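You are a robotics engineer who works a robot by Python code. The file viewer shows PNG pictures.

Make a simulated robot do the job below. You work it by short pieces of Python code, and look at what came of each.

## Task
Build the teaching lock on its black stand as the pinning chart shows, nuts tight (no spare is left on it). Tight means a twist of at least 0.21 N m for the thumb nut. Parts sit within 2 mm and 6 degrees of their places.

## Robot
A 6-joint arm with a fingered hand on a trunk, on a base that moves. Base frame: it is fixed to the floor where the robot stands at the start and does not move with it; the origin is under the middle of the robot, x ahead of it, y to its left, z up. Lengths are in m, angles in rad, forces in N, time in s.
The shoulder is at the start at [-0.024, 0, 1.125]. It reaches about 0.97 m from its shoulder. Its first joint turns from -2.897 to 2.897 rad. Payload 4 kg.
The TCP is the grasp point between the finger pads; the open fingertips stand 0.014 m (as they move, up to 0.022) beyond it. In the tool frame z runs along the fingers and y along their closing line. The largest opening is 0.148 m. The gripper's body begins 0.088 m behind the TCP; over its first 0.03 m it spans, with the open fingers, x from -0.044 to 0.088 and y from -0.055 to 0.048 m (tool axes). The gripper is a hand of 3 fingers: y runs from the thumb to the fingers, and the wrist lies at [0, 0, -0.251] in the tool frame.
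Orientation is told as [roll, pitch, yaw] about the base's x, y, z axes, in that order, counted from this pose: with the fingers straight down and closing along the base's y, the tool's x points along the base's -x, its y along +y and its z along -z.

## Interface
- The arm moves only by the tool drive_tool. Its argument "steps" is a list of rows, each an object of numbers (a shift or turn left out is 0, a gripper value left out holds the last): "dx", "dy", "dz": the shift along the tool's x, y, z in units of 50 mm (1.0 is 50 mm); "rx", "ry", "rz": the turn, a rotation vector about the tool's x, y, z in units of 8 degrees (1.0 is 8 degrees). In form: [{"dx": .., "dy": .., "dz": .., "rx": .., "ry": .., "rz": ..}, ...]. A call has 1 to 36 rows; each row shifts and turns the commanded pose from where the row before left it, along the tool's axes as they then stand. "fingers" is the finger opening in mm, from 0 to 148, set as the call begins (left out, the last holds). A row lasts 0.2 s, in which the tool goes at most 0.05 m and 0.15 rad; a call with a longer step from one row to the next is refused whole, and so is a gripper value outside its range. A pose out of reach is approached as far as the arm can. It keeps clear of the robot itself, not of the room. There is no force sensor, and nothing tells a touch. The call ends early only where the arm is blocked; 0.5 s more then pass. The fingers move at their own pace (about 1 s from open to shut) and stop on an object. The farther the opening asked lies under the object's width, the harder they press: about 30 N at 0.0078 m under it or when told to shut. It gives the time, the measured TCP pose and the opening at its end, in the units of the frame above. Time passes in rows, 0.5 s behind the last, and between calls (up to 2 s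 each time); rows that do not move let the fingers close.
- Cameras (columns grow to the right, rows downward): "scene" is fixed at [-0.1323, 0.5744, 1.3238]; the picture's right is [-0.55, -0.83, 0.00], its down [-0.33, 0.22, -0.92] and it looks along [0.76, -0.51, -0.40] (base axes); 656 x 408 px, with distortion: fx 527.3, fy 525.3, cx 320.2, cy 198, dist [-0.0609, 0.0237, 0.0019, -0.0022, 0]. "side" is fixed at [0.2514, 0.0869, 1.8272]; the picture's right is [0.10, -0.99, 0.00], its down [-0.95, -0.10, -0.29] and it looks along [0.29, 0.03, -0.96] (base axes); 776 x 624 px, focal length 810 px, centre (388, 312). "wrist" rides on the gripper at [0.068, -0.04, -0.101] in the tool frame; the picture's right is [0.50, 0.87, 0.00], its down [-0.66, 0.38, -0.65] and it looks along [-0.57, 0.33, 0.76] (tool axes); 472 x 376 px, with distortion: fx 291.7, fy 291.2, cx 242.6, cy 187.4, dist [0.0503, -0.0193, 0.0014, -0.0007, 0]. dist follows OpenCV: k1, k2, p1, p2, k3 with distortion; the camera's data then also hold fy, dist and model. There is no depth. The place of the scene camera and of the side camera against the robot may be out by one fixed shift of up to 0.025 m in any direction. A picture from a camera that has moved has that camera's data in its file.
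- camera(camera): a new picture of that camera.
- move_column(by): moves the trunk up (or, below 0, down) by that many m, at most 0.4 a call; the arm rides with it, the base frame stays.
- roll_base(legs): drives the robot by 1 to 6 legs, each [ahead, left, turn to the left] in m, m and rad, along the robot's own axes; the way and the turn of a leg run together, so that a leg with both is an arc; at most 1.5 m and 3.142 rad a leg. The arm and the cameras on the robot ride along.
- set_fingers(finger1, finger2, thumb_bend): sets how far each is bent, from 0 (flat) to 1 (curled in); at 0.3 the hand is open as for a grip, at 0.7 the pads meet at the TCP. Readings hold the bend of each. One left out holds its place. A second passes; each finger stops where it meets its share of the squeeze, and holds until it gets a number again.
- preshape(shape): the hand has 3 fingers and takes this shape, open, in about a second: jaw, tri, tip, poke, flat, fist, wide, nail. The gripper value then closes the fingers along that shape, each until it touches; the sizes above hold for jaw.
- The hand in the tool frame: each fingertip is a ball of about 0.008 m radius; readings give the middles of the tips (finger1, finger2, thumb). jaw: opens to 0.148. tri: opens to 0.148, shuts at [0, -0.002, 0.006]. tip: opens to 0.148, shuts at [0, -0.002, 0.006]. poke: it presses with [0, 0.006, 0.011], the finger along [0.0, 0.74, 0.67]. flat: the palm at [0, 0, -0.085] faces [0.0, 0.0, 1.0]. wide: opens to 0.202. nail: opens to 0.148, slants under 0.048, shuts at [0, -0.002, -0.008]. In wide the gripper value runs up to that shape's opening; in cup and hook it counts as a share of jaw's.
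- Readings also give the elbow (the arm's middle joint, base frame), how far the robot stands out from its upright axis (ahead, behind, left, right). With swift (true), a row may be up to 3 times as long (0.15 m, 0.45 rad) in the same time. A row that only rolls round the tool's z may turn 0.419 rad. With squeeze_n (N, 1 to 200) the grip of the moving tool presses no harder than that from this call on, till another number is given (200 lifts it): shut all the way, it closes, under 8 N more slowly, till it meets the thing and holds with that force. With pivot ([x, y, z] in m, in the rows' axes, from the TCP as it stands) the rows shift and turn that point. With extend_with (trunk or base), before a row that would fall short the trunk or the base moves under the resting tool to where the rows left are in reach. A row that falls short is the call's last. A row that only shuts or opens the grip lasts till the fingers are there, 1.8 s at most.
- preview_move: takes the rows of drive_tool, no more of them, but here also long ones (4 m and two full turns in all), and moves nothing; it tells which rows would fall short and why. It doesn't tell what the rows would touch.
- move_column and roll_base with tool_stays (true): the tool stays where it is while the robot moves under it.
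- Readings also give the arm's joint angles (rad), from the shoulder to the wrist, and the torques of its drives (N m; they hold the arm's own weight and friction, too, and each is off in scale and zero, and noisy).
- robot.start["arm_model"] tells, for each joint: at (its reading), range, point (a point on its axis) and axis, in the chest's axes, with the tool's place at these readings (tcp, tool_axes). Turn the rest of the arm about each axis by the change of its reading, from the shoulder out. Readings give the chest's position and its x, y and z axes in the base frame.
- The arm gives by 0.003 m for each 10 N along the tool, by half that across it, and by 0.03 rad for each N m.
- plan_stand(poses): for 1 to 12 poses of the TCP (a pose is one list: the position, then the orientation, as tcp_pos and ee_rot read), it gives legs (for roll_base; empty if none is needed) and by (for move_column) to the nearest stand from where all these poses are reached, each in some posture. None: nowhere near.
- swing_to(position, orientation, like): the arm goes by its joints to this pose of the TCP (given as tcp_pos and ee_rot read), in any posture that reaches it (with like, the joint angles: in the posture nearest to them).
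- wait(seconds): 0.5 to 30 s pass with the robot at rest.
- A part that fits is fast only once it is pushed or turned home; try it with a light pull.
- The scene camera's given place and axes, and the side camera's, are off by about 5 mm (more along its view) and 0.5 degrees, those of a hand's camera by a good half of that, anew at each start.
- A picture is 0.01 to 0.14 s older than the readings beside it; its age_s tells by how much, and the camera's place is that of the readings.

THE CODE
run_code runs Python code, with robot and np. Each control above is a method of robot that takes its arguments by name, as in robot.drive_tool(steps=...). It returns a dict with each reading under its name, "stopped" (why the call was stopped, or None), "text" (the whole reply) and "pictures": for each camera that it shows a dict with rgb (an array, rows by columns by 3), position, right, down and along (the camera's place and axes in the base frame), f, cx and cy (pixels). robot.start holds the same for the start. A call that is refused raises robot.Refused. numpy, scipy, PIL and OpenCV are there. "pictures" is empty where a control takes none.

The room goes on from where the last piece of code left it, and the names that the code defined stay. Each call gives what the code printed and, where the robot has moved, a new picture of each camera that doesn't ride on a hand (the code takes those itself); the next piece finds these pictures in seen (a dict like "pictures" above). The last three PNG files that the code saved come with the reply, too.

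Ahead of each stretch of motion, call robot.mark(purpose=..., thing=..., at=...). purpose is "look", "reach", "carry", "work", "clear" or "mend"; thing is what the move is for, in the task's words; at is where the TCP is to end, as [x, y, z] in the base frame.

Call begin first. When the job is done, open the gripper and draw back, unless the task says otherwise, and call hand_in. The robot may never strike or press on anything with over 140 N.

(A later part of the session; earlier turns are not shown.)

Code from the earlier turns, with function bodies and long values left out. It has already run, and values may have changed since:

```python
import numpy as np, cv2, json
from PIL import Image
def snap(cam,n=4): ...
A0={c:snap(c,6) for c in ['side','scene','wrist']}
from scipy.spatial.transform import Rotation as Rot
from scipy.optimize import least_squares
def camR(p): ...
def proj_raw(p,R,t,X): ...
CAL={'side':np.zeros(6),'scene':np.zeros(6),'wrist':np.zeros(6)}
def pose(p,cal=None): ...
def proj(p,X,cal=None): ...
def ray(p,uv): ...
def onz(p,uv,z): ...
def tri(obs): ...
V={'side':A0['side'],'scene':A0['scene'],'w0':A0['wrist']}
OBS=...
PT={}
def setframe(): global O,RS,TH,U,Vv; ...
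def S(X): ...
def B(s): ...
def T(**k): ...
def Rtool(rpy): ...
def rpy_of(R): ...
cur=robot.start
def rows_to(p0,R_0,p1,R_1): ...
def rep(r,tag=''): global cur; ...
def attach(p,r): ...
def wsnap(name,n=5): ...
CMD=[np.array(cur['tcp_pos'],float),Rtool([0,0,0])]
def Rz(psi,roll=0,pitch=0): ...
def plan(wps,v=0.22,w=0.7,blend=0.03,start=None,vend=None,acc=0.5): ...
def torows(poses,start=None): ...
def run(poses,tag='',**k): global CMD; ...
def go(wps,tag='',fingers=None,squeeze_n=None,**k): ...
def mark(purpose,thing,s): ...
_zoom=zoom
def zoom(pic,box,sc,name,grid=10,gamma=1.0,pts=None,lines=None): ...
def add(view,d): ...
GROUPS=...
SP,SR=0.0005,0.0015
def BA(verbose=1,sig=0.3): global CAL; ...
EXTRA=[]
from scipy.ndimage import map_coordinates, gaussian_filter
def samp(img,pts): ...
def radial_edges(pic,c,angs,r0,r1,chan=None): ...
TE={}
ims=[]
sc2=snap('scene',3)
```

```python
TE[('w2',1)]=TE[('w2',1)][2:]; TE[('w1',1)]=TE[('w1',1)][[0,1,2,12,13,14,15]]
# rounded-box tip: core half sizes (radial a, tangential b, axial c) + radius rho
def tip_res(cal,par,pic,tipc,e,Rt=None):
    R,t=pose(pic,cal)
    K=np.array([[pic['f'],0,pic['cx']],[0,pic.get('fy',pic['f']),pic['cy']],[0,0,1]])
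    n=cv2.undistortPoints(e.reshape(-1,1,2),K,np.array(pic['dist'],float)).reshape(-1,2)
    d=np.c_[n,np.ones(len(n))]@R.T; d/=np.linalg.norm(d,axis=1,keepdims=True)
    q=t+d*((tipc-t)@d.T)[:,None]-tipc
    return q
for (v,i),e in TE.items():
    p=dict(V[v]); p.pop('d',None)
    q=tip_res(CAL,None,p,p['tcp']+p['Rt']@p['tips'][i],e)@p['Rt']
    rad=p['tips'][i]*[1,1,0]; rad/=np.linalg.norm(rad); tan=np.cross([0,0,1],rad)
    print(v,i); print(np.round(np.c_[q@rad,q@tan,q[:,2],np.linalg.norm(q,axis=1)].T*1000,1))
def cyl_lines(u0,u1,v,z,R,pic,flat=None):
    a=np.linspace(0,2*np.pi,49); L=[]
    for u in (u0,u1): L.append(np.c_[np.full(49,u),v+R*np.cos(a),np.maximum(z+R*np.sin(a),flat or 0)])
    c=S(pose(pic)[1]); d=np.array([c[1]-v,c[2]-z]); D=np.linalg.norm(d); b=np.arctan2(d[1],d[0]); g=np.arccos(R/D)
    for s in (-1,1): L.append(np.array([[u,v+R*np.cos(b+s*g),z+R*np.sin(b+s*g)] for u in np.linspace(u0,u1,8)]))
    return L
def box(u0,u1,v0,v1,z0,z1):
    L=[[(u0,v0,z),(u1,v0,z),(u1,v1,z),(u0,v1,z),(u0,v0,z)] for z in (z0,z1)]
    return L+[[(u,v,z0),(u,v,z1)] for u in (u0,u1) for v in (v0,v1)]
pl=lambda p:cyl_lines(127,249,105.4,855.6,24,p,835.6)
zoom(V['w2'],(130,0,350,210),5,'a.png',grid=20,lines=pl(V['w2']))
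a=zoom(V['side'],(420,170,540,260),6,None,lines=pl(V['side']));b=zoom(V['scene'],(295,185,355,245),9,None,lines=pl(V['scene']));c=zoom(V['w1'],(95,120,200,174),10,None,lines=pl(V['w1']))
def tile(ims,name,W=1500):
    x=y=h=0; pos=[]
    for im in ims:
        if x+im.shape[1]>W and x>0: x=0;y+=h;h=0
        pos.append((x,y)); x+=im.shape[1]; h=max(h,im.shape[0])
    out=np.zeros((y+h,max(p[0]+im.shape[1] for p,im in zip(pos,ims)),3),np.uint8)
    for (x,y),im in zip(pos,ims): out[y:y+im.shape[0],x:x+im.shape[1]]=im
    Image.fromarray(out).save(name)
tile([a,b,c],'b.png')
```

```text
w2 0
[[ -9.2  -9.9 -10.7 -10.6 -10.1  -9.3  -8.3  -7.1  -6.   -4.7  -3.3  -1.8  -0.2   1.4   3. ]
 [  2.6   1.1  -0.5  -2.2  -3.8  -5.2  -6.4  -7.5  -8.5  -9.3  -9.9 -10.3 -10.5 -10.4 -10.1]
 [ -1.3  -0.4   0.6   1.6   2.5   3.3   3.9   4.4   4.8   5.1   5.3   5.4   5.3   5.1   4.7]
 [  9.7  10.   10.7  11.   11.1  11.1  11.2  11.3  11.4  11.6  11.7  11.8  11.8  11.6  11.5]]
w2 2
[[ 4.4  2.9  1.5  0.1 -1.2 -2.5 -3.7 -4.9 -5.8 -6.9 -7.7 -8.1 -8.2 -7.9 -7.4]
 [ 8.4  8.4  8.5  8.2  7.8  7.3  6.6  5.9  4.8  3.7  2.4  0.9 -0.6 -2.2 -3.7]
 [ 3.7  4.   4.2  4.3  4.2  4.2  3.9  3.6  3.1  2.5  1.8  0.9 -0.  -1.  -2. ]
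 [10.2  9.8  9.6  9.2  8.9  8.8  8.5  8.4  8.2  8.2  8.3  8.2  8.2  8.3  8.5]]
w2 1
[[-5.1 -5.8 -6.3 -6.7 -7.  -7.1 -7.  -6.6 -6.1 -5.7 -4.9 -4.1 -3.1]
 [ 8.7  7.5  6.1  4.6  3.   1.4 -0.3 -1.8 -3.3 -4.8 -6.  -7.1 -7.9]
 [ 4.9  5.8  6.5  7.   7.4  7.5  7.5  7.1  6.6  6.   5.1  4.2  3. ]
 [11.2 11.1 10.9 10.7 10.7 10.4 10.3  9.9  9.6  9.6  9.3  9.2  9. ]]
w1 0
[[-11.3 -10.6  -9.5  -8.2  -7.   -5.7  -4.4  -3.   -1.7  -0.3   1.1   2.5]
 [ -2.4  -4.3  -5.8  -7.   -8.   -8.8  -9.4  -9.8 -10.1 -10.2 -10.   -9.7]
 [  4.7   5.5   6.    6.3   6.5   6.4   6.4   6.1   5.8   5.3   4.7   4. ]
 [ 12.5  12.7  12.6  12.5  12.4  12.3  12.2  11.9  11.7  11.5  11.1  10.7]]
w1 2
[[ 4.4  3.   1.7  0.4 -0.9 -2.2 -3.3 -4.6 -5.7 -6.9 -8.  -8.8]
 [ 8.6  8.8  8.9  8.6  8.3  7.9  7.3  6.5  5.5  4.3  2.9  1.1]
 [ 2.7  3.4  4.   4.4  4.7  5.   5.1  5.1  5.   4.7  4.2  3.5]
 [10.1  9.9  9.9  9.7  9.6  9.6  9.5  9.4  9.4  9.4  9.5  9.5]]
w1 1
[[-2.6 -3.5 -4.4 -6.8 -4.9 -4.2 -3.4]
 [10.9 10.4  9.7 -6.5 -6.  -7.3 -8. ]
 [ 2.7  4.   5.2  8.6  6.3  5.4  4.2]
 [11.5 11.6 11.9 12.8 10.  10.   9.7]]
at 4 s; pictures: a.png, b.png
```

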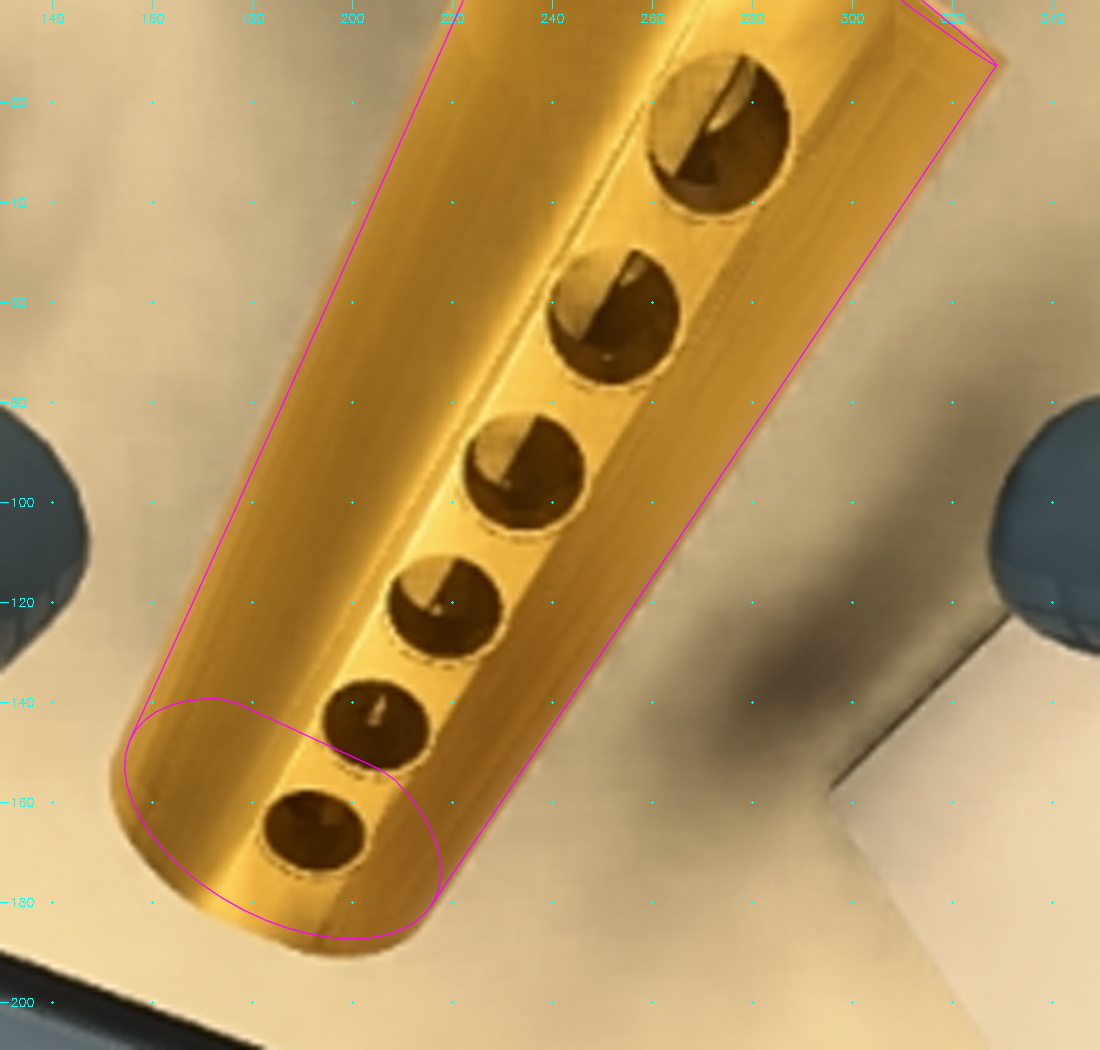

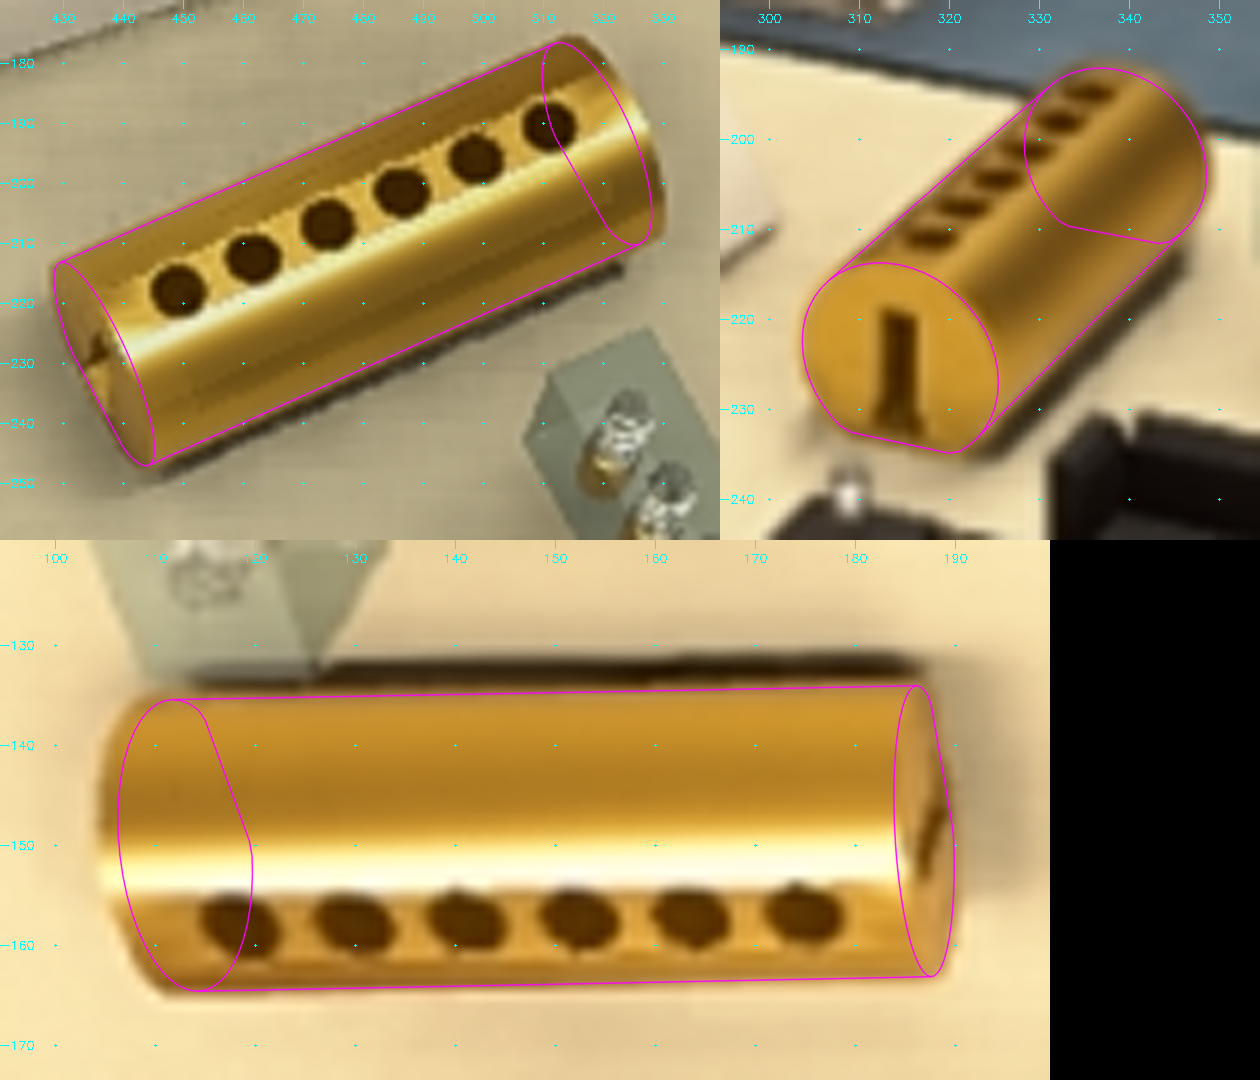

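```python
scn0=A0['scene']
SE={}
def dark_edges(pic,c,angs,r0,r1):
    rgb=pic['rgb'].astype(float); g=rgb[...,0]-rgb[...,2]
    return radial_edges(pic,c,angs,r0,r1,chan=lambda a:a[...,0]-a[...,2]*0.8)
SE[('w0',0)]=(scn0,dark_edges(scn0,(489.5,123),np.arange(0,181,20),4,13))
SE[('w0',1)]=(scn0,dark_edges(scn0,(408,100.5),np.arange(0,181,20),4,11))
SE[('w0',2)]=(scn0,dark_edges(scn0,(507.3,100),np.arange(0,141,20),4,11))
SE[('w2',0)]=(sc2,dark_edges(sc2,(301.3,191.5),np.arange(20,161,20),2,8))
SE[('w2',1)]=(sc2,dark_edges(sc2,(321,175.5),np.arange(120,181,20),2,7))
ims=[]
for (v,i),(p,e) in SE.items():
    c=e.mean(0); ims.append(zoom(p,(c[0]-15,c[1]-20,c[0]+15,c[1]+10),12,None,pts=e,gamma=0.6))
tile(ims,'a.png')
RHO=0.0094
def tipfn(X,ix,cal):
    r=[]
    for (v,i),e in TE.items():
        p=dict(V[v]); p.pop('d',None)
        c=p['tcp']+p['Rt']@(p['tips'][i]+[0,0,0.008-RHO])
        r.append((np.linalg.norm(tip_res(cal,None,p,c,e),axis=1)-RHO)/0.0012)
    for (v,i),(p,e) in SE.items():
        c=V[v]['tcp']+V[v]['Rt']@(V[v]['tips'][i]+[0,0,0.008-RHO])
        r.append((np.linalg.norm(tip_res(cal,None,p,c,e),axis=1)-RHO)/0.0015)
    return np.concatenate(r)
EXTRA=[tipfn]
BA(2); print(np.round(tipfn(None,None,CAL),1))
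print('tcp',S(cur['tcp_pos']))
```

```text
frame [0.5121 0.1064 0.    ] [31.6325 31.5017]
cost 46.161063503170816 {'side': array([  2.7,   0.2, -10.4,   8.1,   9.3,  -2.4]), 'scene': array([  4.4, -12.8,  11.8,  -0.6,   0.4,   1.9]), 'wrist': array([ 1.6,  3. , -2.2, -3. ,  3. , -0. ])} sd wrist [0.3 0.3 0.5 1.7 1.6 1.8]
w0 tcp corr [-0.1  0.  -0.1] [ 0.3  0.9 -0.6] rms 0.13 max 0.5
w1 tcp corr [0.4 0.2 0.2] [ 0.7 -1.1  0.1] rms 0.12 max 0.4
w2 tcp corr [ 0.2 -0.6  0.5] [-0.4  0.3  1.7] rms 0.34 max 1.1
sFL [-72.5  67.3 851.4] [0.7 0.6 0.8] {}
sFR [ 72.7  67.8 851.4] [0.7 0.5 0.8] {}
sNL [-72.7 -67.5 851.4] [0.5 0.6 0.8] {}
sNR [ 72.5 -67.6 851.4] [0.5 0.5 0.8] {}
studF [ -0.2  55.3 906.7] [0.7 0.5 0.8] {}
studN [ -0.4 -55.6 906.8] [0.5 0.5 0.7] {}
blueA [-299.4  148.7  867.2] [1.  1.1 1.1] {}
purple [-263.7  148.7  874.3] [1. 1. 1.] {}
blueB [-228.1  148.7  867.1] [0.9 0.9 1. ] {}
greenA [-192.2  148.6  869.7] [0.9 0.9 1. ] {}
yellow [-299.5  108.8  872.5] [1.  1.1 1. ] {}
greenB [-263.9  108.7  869.5] [0.9 1.  1. ] {}
black [-228.3  109.   876.6] [0.9 0.9 1. ] {}
red [-192.3  108.8  864.7] [0.9 0.9 1. ] {}
nutF [-258.6  242.2  855.2] [1.2 1.1 1. ] {}
nutN [-238.    11.1  855.2] [0.8 0.9 1. ] {}
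h1 [142.9 105.7 884.8] [0.6 0.4 0.7] {}
h2 [160.9 105.7 884.7] [0.6 0.4 0.7] {}
h3 [178.9 105.6 884.8] [0.6 0.5 0.7] {}
h4 [196.8 105.6 884.7] [0.6 0.5 0.7] {}
h5 [214.5 105.4 884.8] [0.7 0.5 0.7] {}
h6 [232.4 105.5 884.7] [0.7 0.6 0.7] {}
hoL [154.8  -9.9 843. ] [1.1 0.6 2.1] {}
hoR [267.3  -9.8 842.2] [1.2 0.8 1.9] {}
chartL [-199.2  223.   843. ] [1.1 0.9 1. ] {}
chartR [216.8 180.3 842.9] [1.  0.6 1. ] {'w2': [1.1, -0.6]}
trNL [-316.9   91.1  854.8] [0.9 1.1 1. ] {}
trNR [-174.5   91.5  854.8] [0.8 0.8 1. ] {}
trFL [-317.3  166.3  854.9] [1.1 1.2 1. ] {}
trFR [-174.6  166.6  854.8] [1.  0.9 1. ] {}
[-0.1 -0.3 -0.  -0.1 -0.2 -0.4 -0.4 -0.4 -0.2 -0.   0.2  0.4  0.6  0.7  0.9  0.1 -0.1 -0.2 -0.4 -0.6 -0.6 -0.7 -0.6 -0.7 -0.5 -0.3 -0.2 -0.1  0.   0.2 -0.3
 -0.5 -0.7 -0.9 -0.9 -0.9 -0.8 -0.9 -0.8 -0.5 -0.4 -0.   0.2  0.7  0.7  0.5  0.4  0.4  0.3  0.4  0.3  0.3  0.3  0.3  0.3  0.3  0.1  0.1 -0.  -0.1 -0.  -0.1
 -0.1 -0.1  0.   0.2  0.3  0.3  0.2  0.2  1.9 -0.1  0.3  0.4  0.8  0.9  0.7  0.4  0.1 -0.2  0.   0.3  0.4  0.5 -0.3 -0.1  0.  -0.1  0.1  0.3  0.7  1.4  2.
  1.1  0.6  0.4  0.4  0.1 -0.2 -0.3 -0.3 -0.4 -0.3 -0.1  0.1  0.4  0.6  0.6  0.7  1.  -0.7 -0.7 -0.3 -0.2]
tcp [190.6171 115.8718 925.7   ]
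at 4 s; pictures: a.png
```

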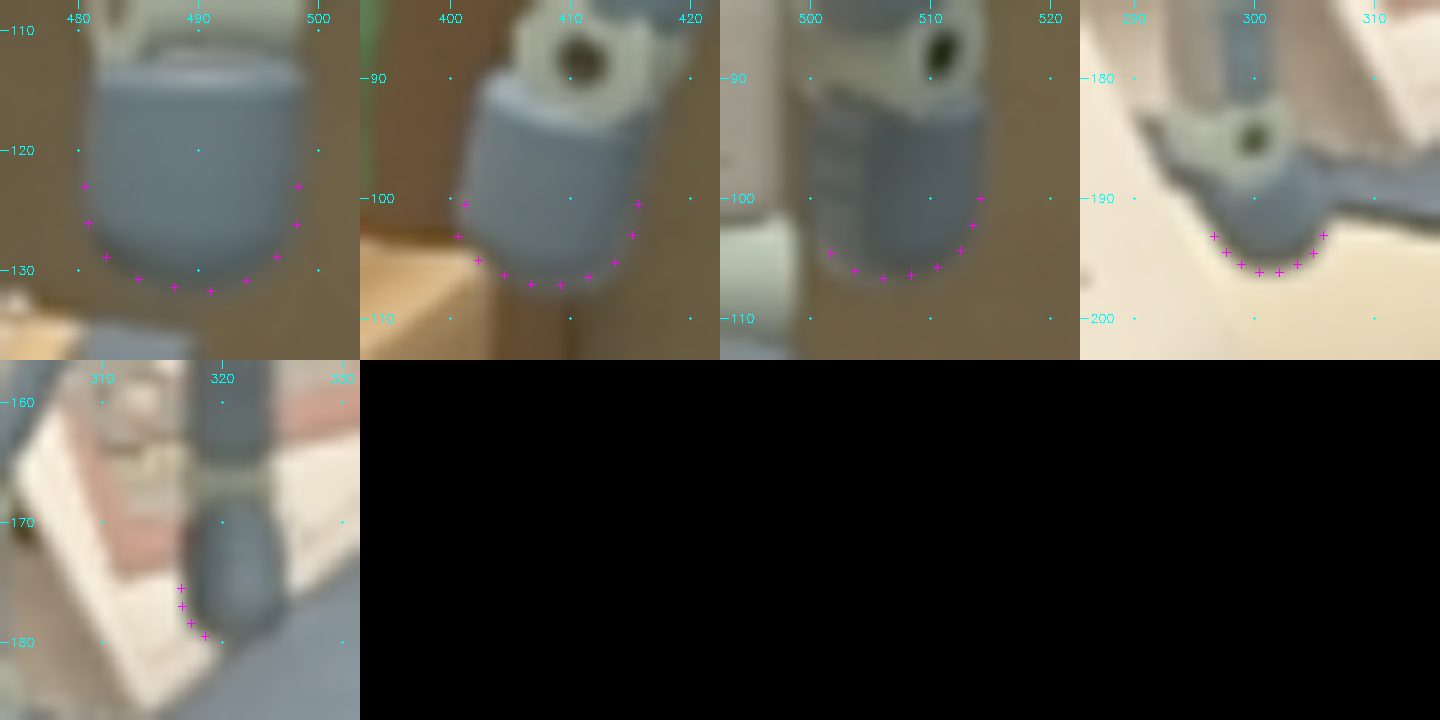

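```python
RHO=0.0099; DZ=0.0022
def tipfn(X,ix,cal):
    r=[]
    for (v,i),e in TE.items():
        p=dict(V[v]); p.pop('d',None)
        c=p['tcp']+p['Rt']@(p['tips'][i]+[0,0,0.008-RHO+DZ])
        r.append((np.linalg.norm(tip_res(cal,None,p,c,e),axis=1)-RHO)/0.002)
    for (v,i),(p,e) in SE.items():
        c=V[v]['tcp']+V[v]['Rt']@(V[v]['tips'][i]+[0,0,0.008-RHO+DZ])
        r.append((np.linalg.norm(tip_res(cal,None,p,c,e),axis=1)-RHO)/0.003)
    return np.concatenate(r)
EXTRA=[tipfn]
BA(2); print('tcp',S(cur['tcp_pos']))
zs=S(PT['sFL'])[2]; print(zs)
def stand_lines(zs):
    zp=zs-1.2; zb=zs+22.3; zw=zs+37; zq=zs+41.5
    L=box(-80,80,-75,75,zp-8,zp)[1:2]+box(-70,70,-33,33,zp,zb)[1:2]
    for s in(-1,1):
        L+=box(-11.5,11.5,s*41.7,s*69,zp,zq)[1:2]
        for t in (-1,1): L+=box(t*43,t*67,s*25.5,s*32.5,zb,zw)
    L+=box(63.5,70,-25,25,zb,zw)+box(-70,-63.5,-33,33,zb,zb+2)
    return L
a=zoom(V['w1'],(195,10,340,145),9,'a.png',gamma=0.55,lines=stand_lines(zs))
b=zoom(V['scene'],(270,220,400,320),10,'b.png',gamma=0.55,lines=stand_lines(zs))
c=zoom(V['side'],(295,260,460,430),8,'c.png',gamma=0.55,lines=stand_lines(zs))
```

```text
frame [0.5122 0.1066 0.    ] [31.6425 31.5448]
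cost 32.799409979795904 {'side': array([ 2.6, -0.4, -9.9,  6.6,  9.1, -2.6]), 'scene': array([ 2.7, -8.9, 10.4,  0.4,  1.7,  0.8]), 'wrist': array([ 1.5,  1.5, -0.4, -2.3,  3.5, -0.7])} sd wrist [0.4 0.4 0.7 1.9 1.8 2.2]
w0 tcp corr [-0.2 -0.2  0. ] [ 0.2  0.9 -0.7] rms 0.13 max 0.5
w1 tcp corr [0.3 0.3 0.1] [ 0.6 -1.  -0.2] rms 0.12 max 0.4
w2 tcp corr [ 0.1 -0.3  0.3] [-0.3  0.5  1.6] rms 0.32 max 0.9
sFL [-72.7  67.5 847.7] [0.9 0.8 1. ] {}
sFR [ 72.9  67.9 847.8] [0.8 0.6 1. ] {}
sNL [-72.9 -67.7 847.8] [0.7 0.7 1. ] {}
sNR [ 72.8 -67.8 847.8] [0.6 0.6 1. ] {}
studF [ -0.1  55.5 903.2] [0.8 0.6 0.9] {}
studN [ -0.3 -55.7 903.3] [0.6 0.6 0.9] {}
blueA [-300.4  149.3  863.3] [1.3 1.4 1.3] {}
purple [-264.6  149.3  870.4] [1.2 1.3 1.2] {}
blueB [-228.8  149.3  863.2] [1.2 1.2 1.2] {}
greenA [-192.8  149.2  865.8] [1.1 1.1 1.2] {}
yellow [-300.5  109.3  868.5] [1.2 1.4 1.2] {}
greenB [-264.8  109.3  865.5] [1.2 1.3 1.2] {}
black [-229.   109.5  872.7] [1.1 1.1 1.1] {}
red [-192.9  109.3  860.9] [1.1 1.1 1.2] {}
nutF [-259.4  243.   851.3] [1.4 1.3 1.2] {}
nutN [-238.8   11.3  851.3] [1.  1.1 1.2] {}
h1 [143.1 105.6 881.6] [0.7 0.5 0.9] {}
h2 [161.1 105.7 881.6] [0.7 0.5 0.9] {}
h3 [179.2 105.6 881.6] [0.7 0.6 0.9] {}
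h4 [197.2 105.6 881.6] [0.7 0.6 0.9] {}
h5 [215.  105.4 881.6] [0.7 0.6 0.9] {}
h6 [232.8 105.5 881.6] [0.8 0.7 0.9] {}
hoL [155.  -10.2 839.9] [1.1 0.6 2.1] {}
hoR [267.7 -10.1 839.2] [1.2 0.8 2. ] {}
chartL [-199.8  223.6  839.2] [1.3 1.2 1.2] {}
chartR [217.3 180.7 839.2] [1.1 0.7 1.2] {'w2': [0.9, -0.7]}
trNL [-317.9   91.6  850.9] [1.2 1.4 1.2] {}
trNR [-175.1   91.9  850.9] [1.  1.  1.2] {}
trFL [-318.3  166.9  850.9] [1.4 1.4 1.2] {}
trFR [-175.2  167.2  850.9] [1.2 1.1 1.2] {}
tcp [190.8463 115.6007 925.7   ]
847.7275788175176
at 4 s; pictures: a.png, b.png, c.png
```

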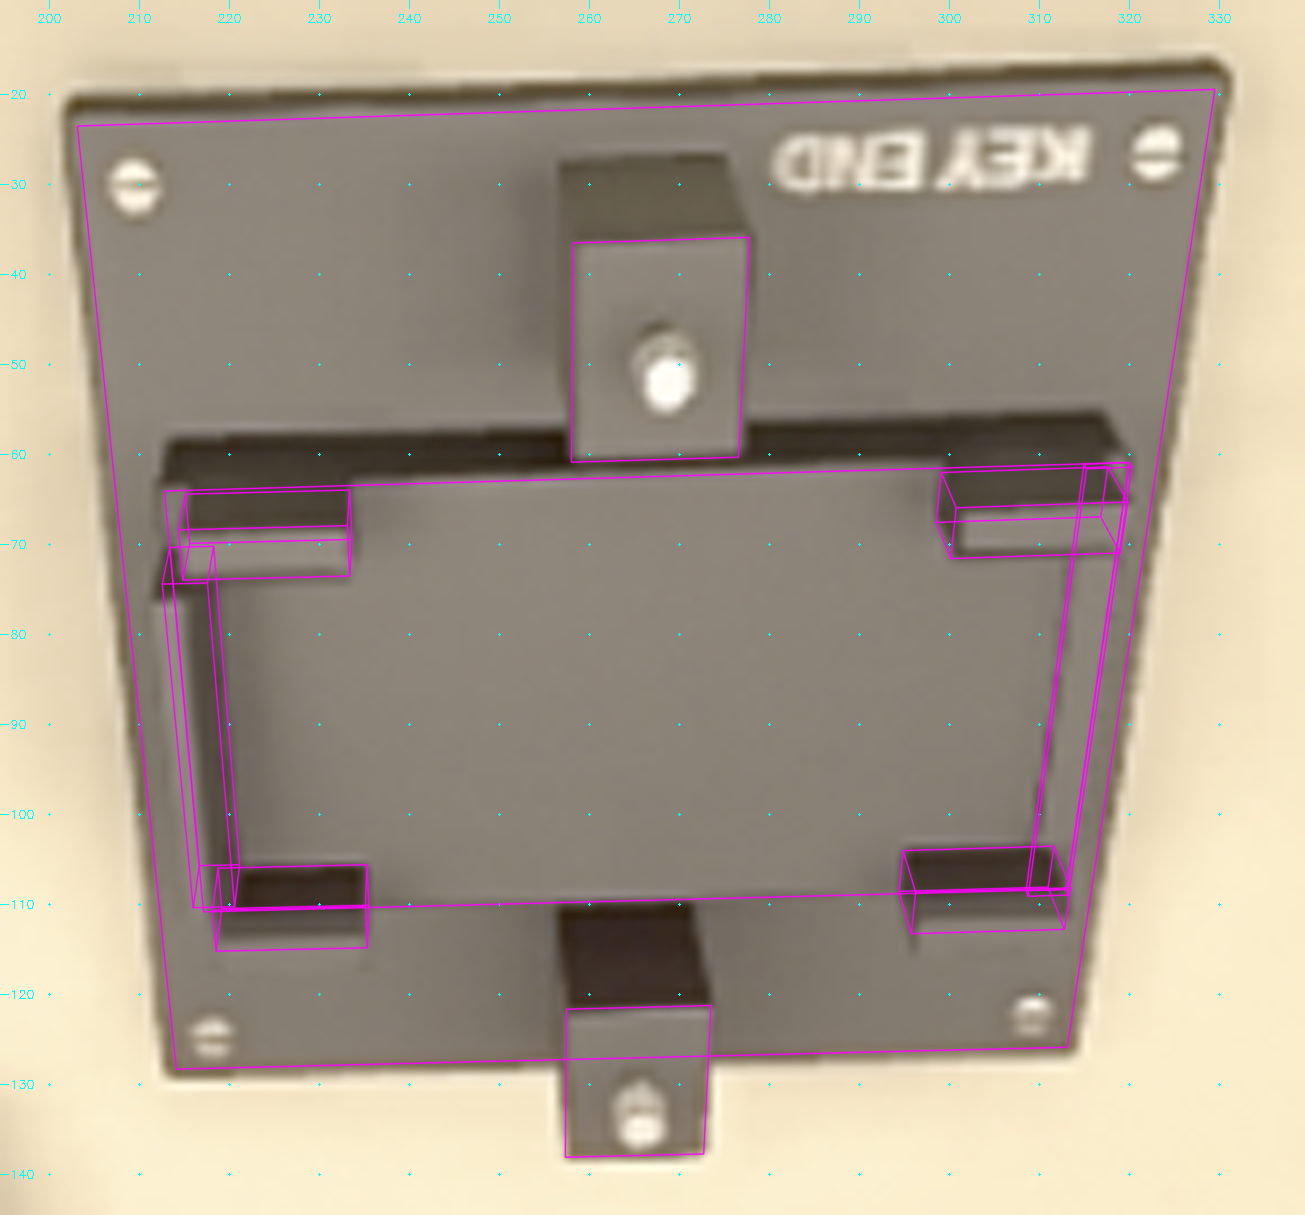

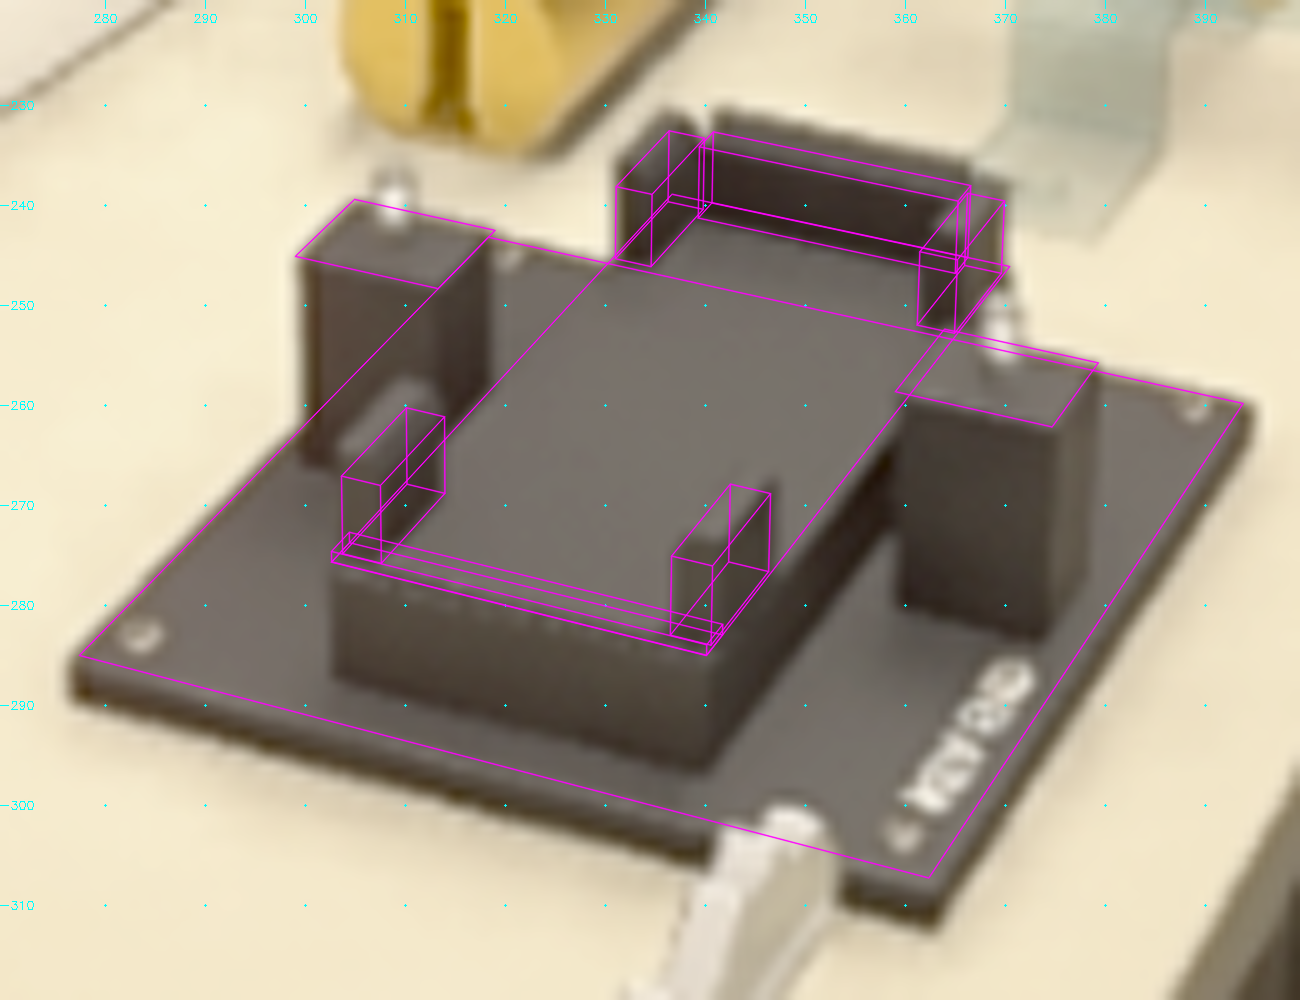

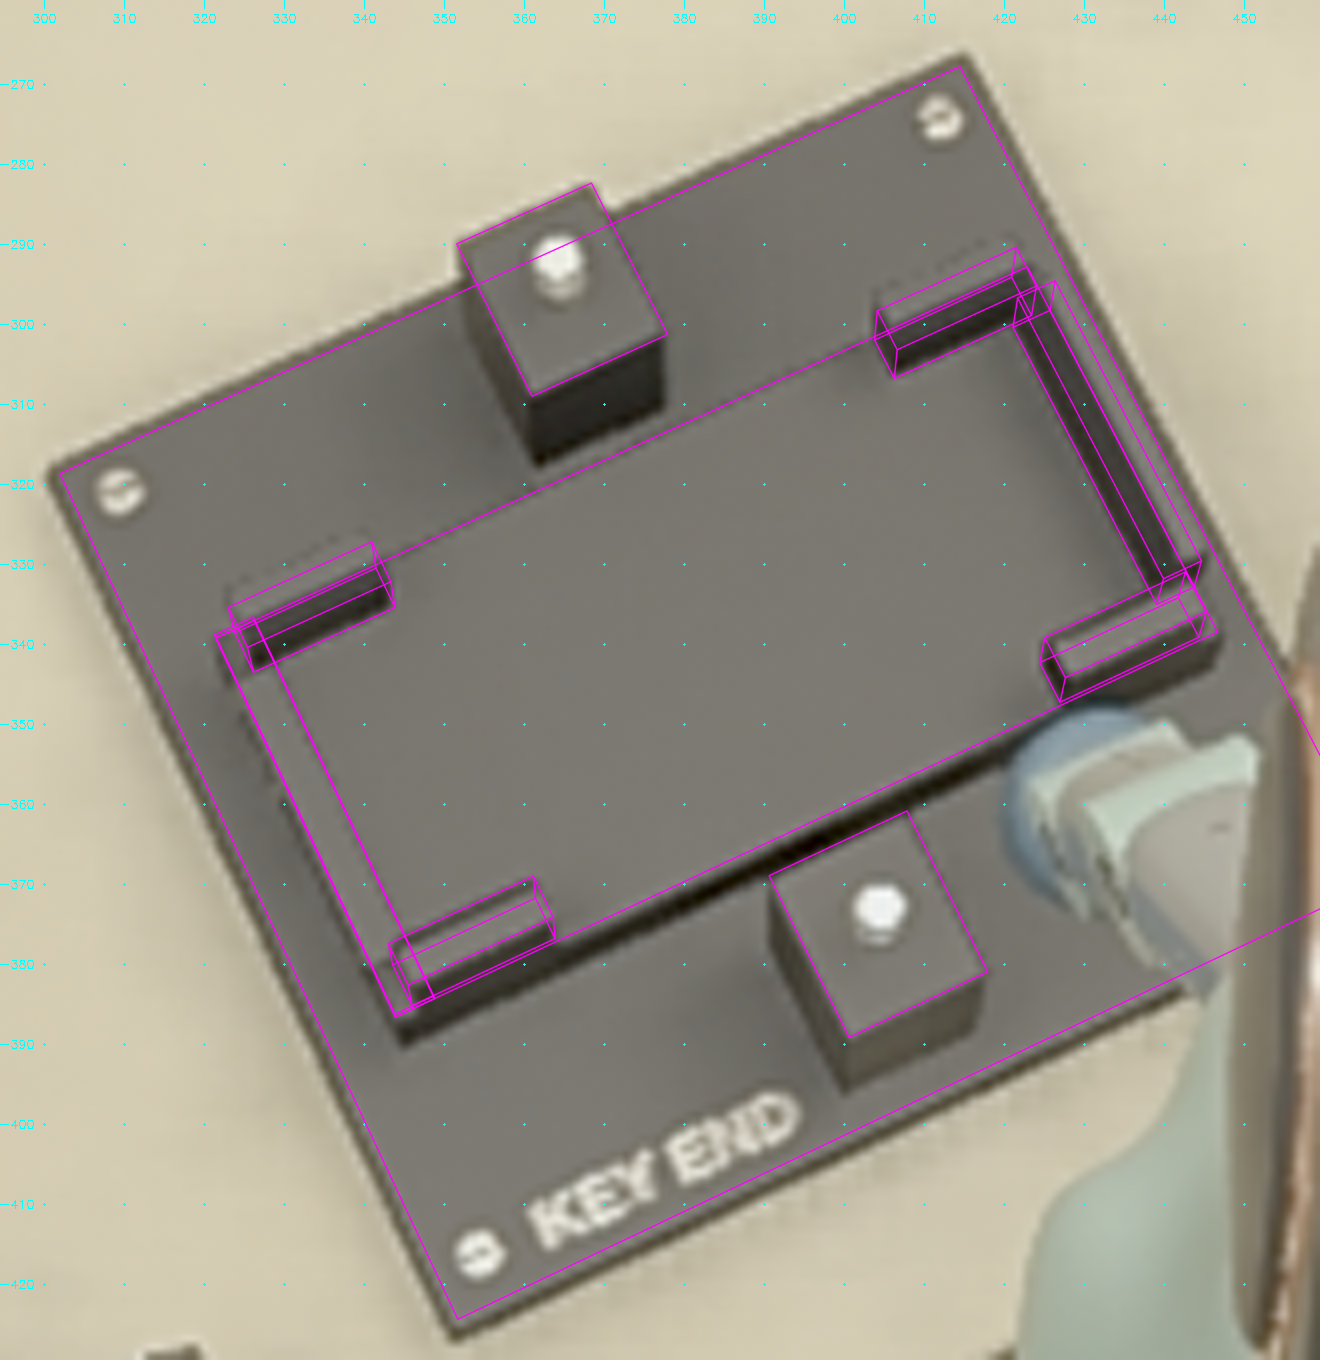

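```python
def RS_(yaw=0,au=0,av=0):
    """tool down, tool y along +v, turned by yaw about z, then leaned about u and v (degrees)"""
    return Rot.from_rotvec(np.radians(av)*Vv).as_matrix()@Rot.from_rotvec(np.radians(au)*U).as_matrix()@Rtool([0,0,TH-np.pi/2+np.radians(yaw)])
def bend_of(r): return float(0.3+(82-r)/185)
Rp=RS_(0,-10)
plugc=np.array([189.4,105.5,858.0])
tg=B(plugc)-Rp@np.array([0,-0.0172,0.0075])
print(S(tg),S(CMD[0]))
ps=plan([(tg+[0,0,0.035],Rp),(tg,Rp)],v=0.08,w=0.4,blend=0.015)
print(robot.preview_move(steps=torows(ps))['text'])
mark('reach','plug',S(tg))
r=run(ps,'down plug',fingers=100)
wsnap('w3')
zoom(V['w3'],(0,0,472,376),3,'a.png',grid=20,pts=proj(V['w3'],np.array([PT['h%d'%i] for i in range(1,7)])),lines=cyl_lines(126.7,252.2,105.5,858,24.8,V['w3'],838.5))
```

```text
[189.4    123.7411 862.3993] [191.5591 114.7837 925.    ]
every row is in reach
fingertips at the last pose, as now bent (base frame): [[0.714, 0.061, 0.853], [0.762, -0.016, 0.853], [0.673, -0.018, 0.867]]
down plug t 5.7 stop None tcp [0.718  0.0097 0.8643] S [190.4 124.6 864.3] rpy [-10.14  -0.11 -58.44] open 0.0985 jaw bend [0.43, 0.43, 0.44]
   tips [[50.3, 29.2, 5.9], [-49.4, 28.9, 6.2], [1.2, -57.7, 5.8]] q [-0.021, 0.979, 0.0, 1.002, -0.101, 1.18, -0.485] tau [-0.23, -25.2, 0.01, -6.09, -0.13, 0.13, 0.04]
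   rows 6 meas-cmd S mm [1.  0.8 1.9] mrad [-2.5 -2.  -0.6]
cam raw-minus-model (tool mm) [ 1.2 -1.  -0.3] rot mrad [-1.8  0.9 -0.3]
at 6 s; pictures: scene, side, a.png
```

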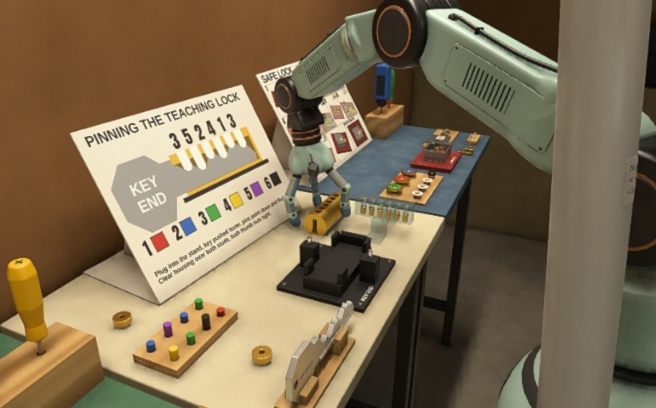

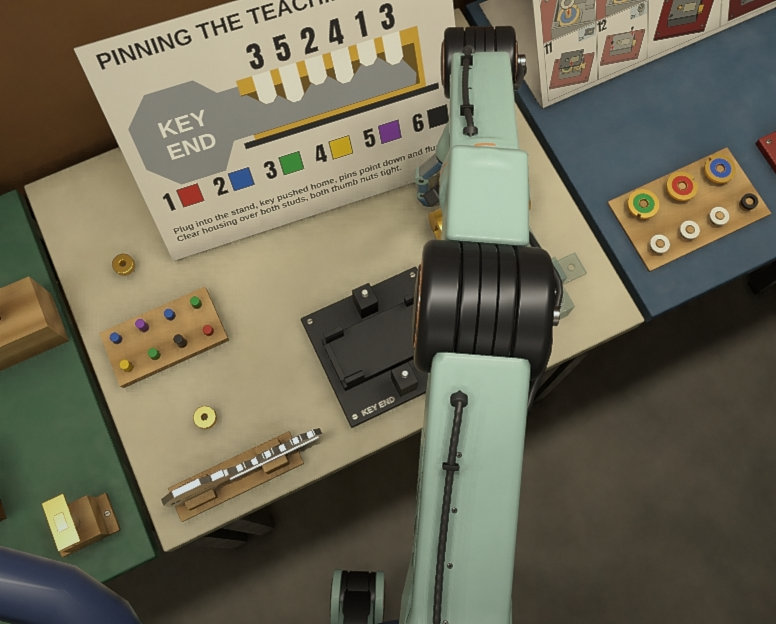

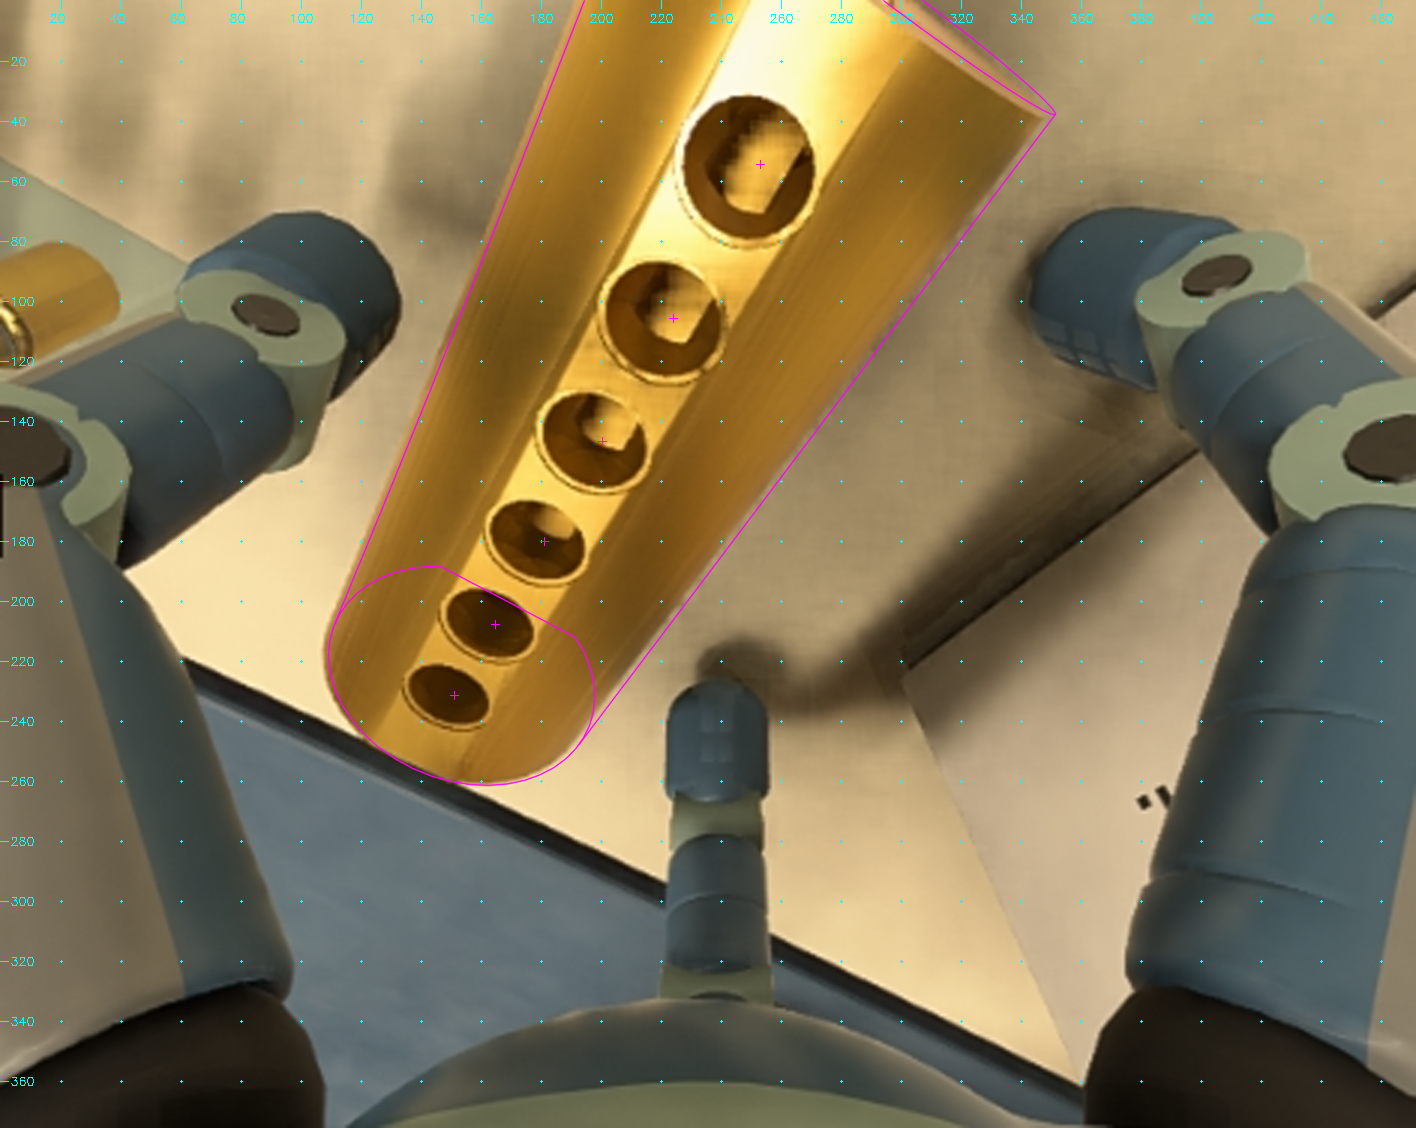

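```python
add('w3',dict(h1=(248.8,55.8),h2=(219.8,106.2),h3=(197.2,146.2),h4=(178.2,180.2),h5=(161.8,207.5),h6=(148.2,231.2)))
SP,SR=0.0007,0.002
BA(1); print([np.round(S(PT['h%d'%i]),1) for i in (1,6)],'tcp',S(cur['tcp_pos']))
def toolpt(p,X):
    # point in the tool frame of a wrist view, using that view's corrected pose (mm)
    R,t=pose(p); q=dict(p); q.pop('d',None); R2,t2=pose(q)
    Xc=(np.array(X)-t)@R; Xw=t2+Xc@R2.T
    return (Xw-p['tcp'])@p['Rt']*1000
print(toolpt(V['w3'],[PT['h1'],PT['h6']]))
r=robot.set_fingers(finger1=bend_of(24),finger2=bend_of(24),thumb_bend=bend_of(45.5)); rep(r,'grip plug')
wsnap('w4')
zoom(V['w4'],(0,0,472,376),3,'a.png',grid=20,pts=proj(V['w3'],np.array([PT['h%d'%i] for i in range(1,7)])))
```

```text
frame [0.5121 0.1063 0.    ] [31.5773 31.4759]
cost 34.75340565293476 {'side': array([ 2.1, -0.7, -9.9,  6.2, 10. , -1.5]), 'scene': array([ 1.8, -8.8, 10.7,  0.5,  3. ,  0.9]), 'wrist': array([ 1.7,  1.6, -0.6, -1.5,  2.8, -0.3])} sd wrist [0.4 0.4 0.7 2.  1.9 2.3]
w0 tcp corr [-0.2 -0.2  0. ] [ 0.6  1.  -1.3] rms 0.13 max 0.5
w1 tcp corr [0.5 0.4 0.2] [ 0.7 -0.9 -0.6] rms 0.12 max 0.4
w2 tcp corr [ 0.6 -0.8  0.4] [-0.6  0.8  1.9] rms 0.32 max 0.8
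w3 tcp corr [-0.5  0.5  0.2] [-0.1  0.1  1. ] rms 0.11 max 0.3
[array([143.2, 105.7, 881.7]), array([232.8, 105.4, 881.7])] tcp [189.9807 125.0375 864.3   ]
[[ 46.2714 -22.4812 -13.4631]
 [-43.373  -22.855  -13.2722]]
grip plug t 7.0 stop None tcp [0.7185 0.0092 0.8641] S [190.7 125.2 864.1] rpy [-10.08  -0.11 -58.44] open 0.0468 fingers bend [0.66, 0.66, 0.49]
   tips [[14.1, 7.7, 4.3], [-14.5, 8.8, 4.7], [0.9, -51.8, 8.0]] q [-0.019, 0.981, 0.0, 1.0, -0.101, 1.18, -0.485] tau [0.35, -25.21, 0.05, -6.3, -0.29, 0.36, 0.02]
cam raw-minus-model (tool mm) [ 1.1 -0.9  0.2] rot mrad [-2.7 -0.1 -0.2]
at 7 s; pictures: scene, side, a.png
```

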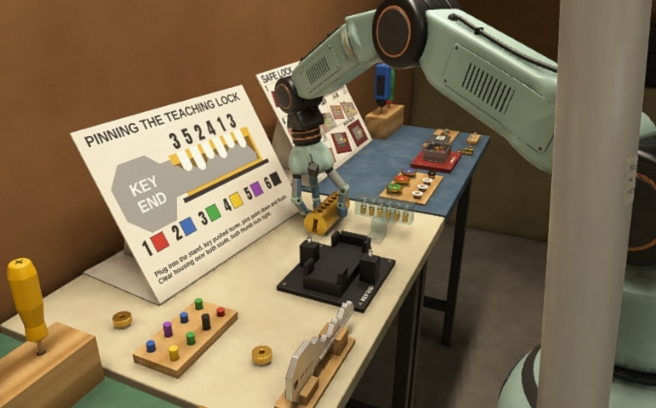

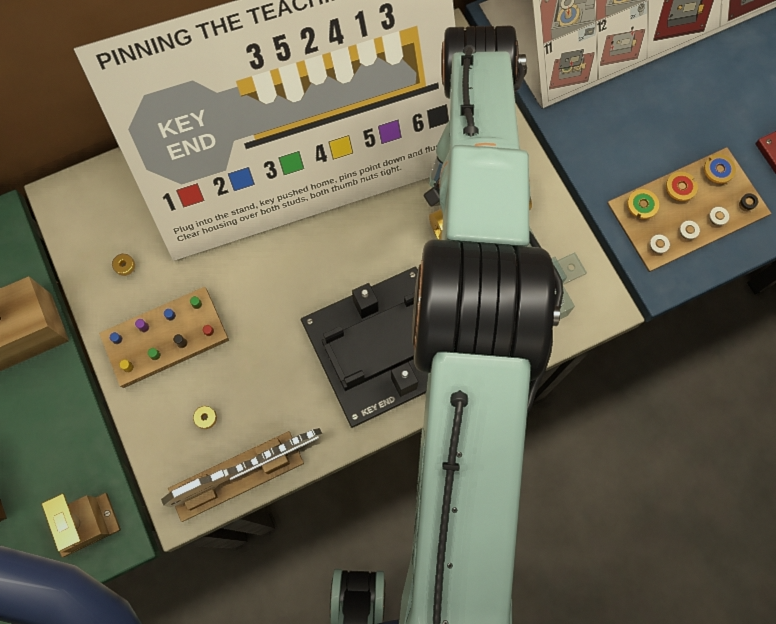

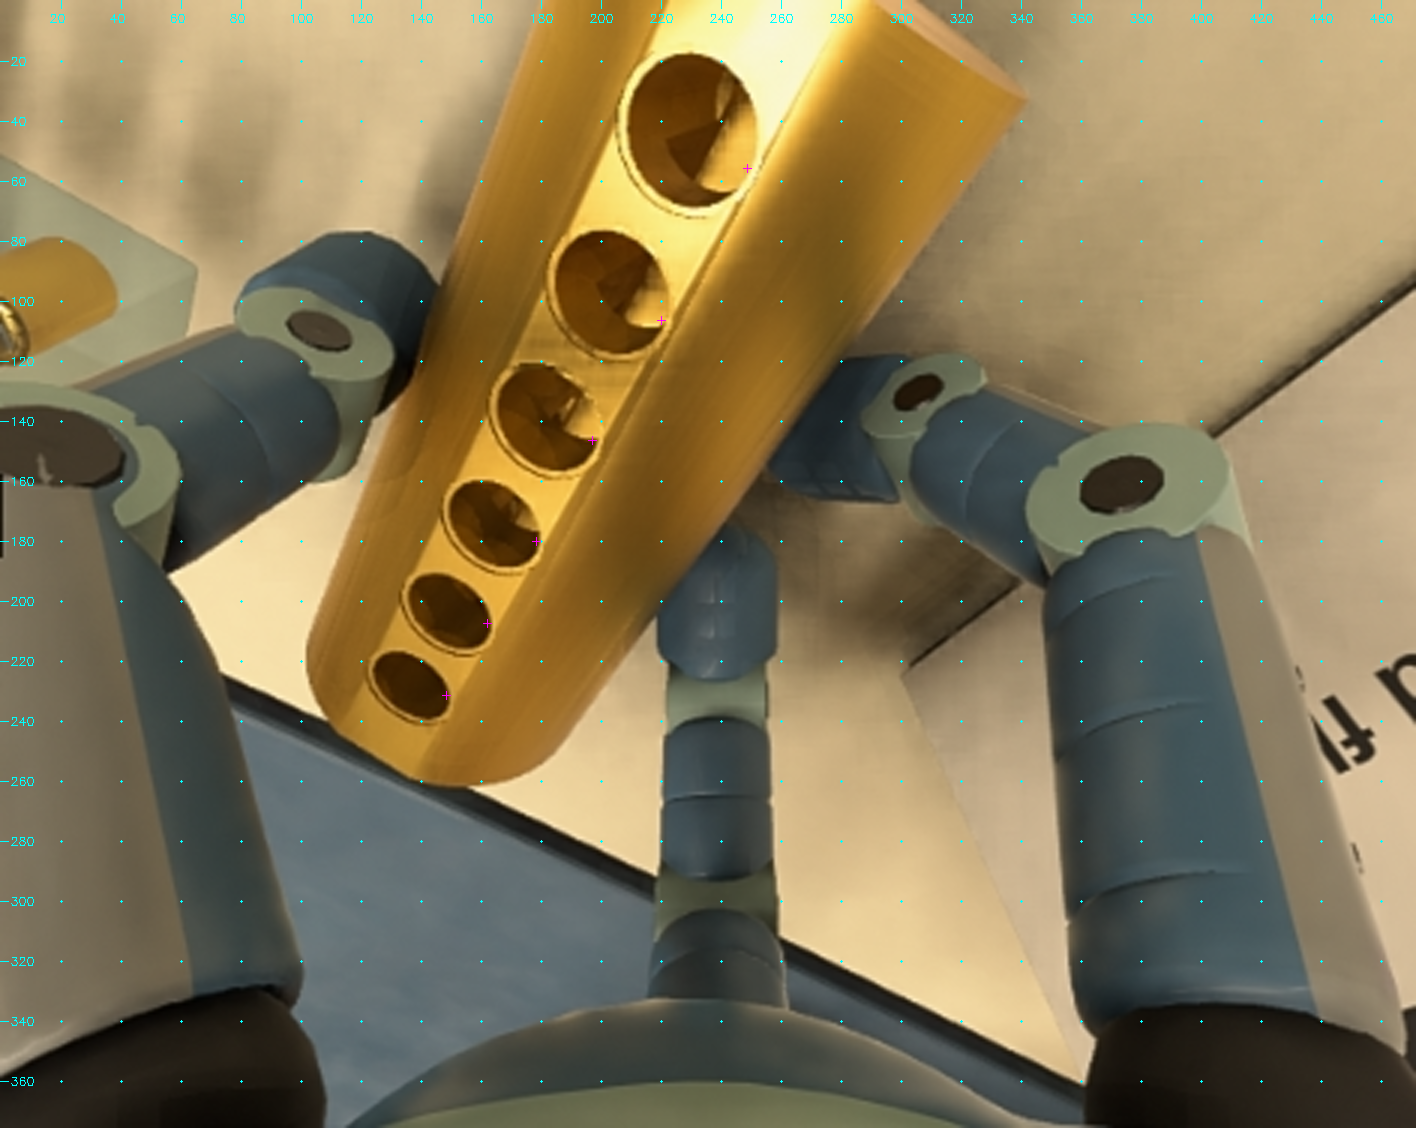

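```python
print(cur['text'])
sc3=snap('scene',4)
a=zoom(sc3,(285,170,365,250),9,None,gamma=0.8,lines=cyl_lines(126.7,252.2,105.5,858,24.8,sc3,838.5)[:1]); b=zoom(A0['scene'],(285,170,365,250),9,None,gamma=0.8)
tile([a,b],'a.png')
zoom(V['w4'],(90,0,350,270),5,'b.png',grid=10)
zoom(V['w3'],(90,0,360,270),5,'c.png',grid=10)
```

```text
clock: 7.0
tcp_pos: [0.7185, 0.0092, 0.8641]
ee_rot: [-0.176, -0.002, -1.02]
opening: 0.0468
shape: fingers
bend: [0.66, 0.66, 0.49]
fingertips: [[0.0141, 0.0077, 0.0043], [-0.0145, 0.0088, 0.0047], [0.0009, -0.0518, 0.008]]
joint angles: [-0.019, 0.981, 0.0, 1.0, -0.101, 1.18, -0.485]
joint torques: [0.35, -25.21, 0.05, -6.3, -0.29, 0.36, 0.02]
elbow: [0.44, 0.0291, 1.2601]
trunk travel left (down, up): [-0.275, 0.042]
robot x, y, heading: [0.1093, 0.0176, 0.003]
stands out: [0.691, 0.278, 0.332, 0.26]
chest position: [0.0573, 0.0202, 1.1288]
chest axes: [[0.9912, 0.0, -0.1323], [0.0, 1.0, 0.0], [0.1323, 0.0, 0.9912]]
at 7 s; pictures: a.png, b.png, c.png
```

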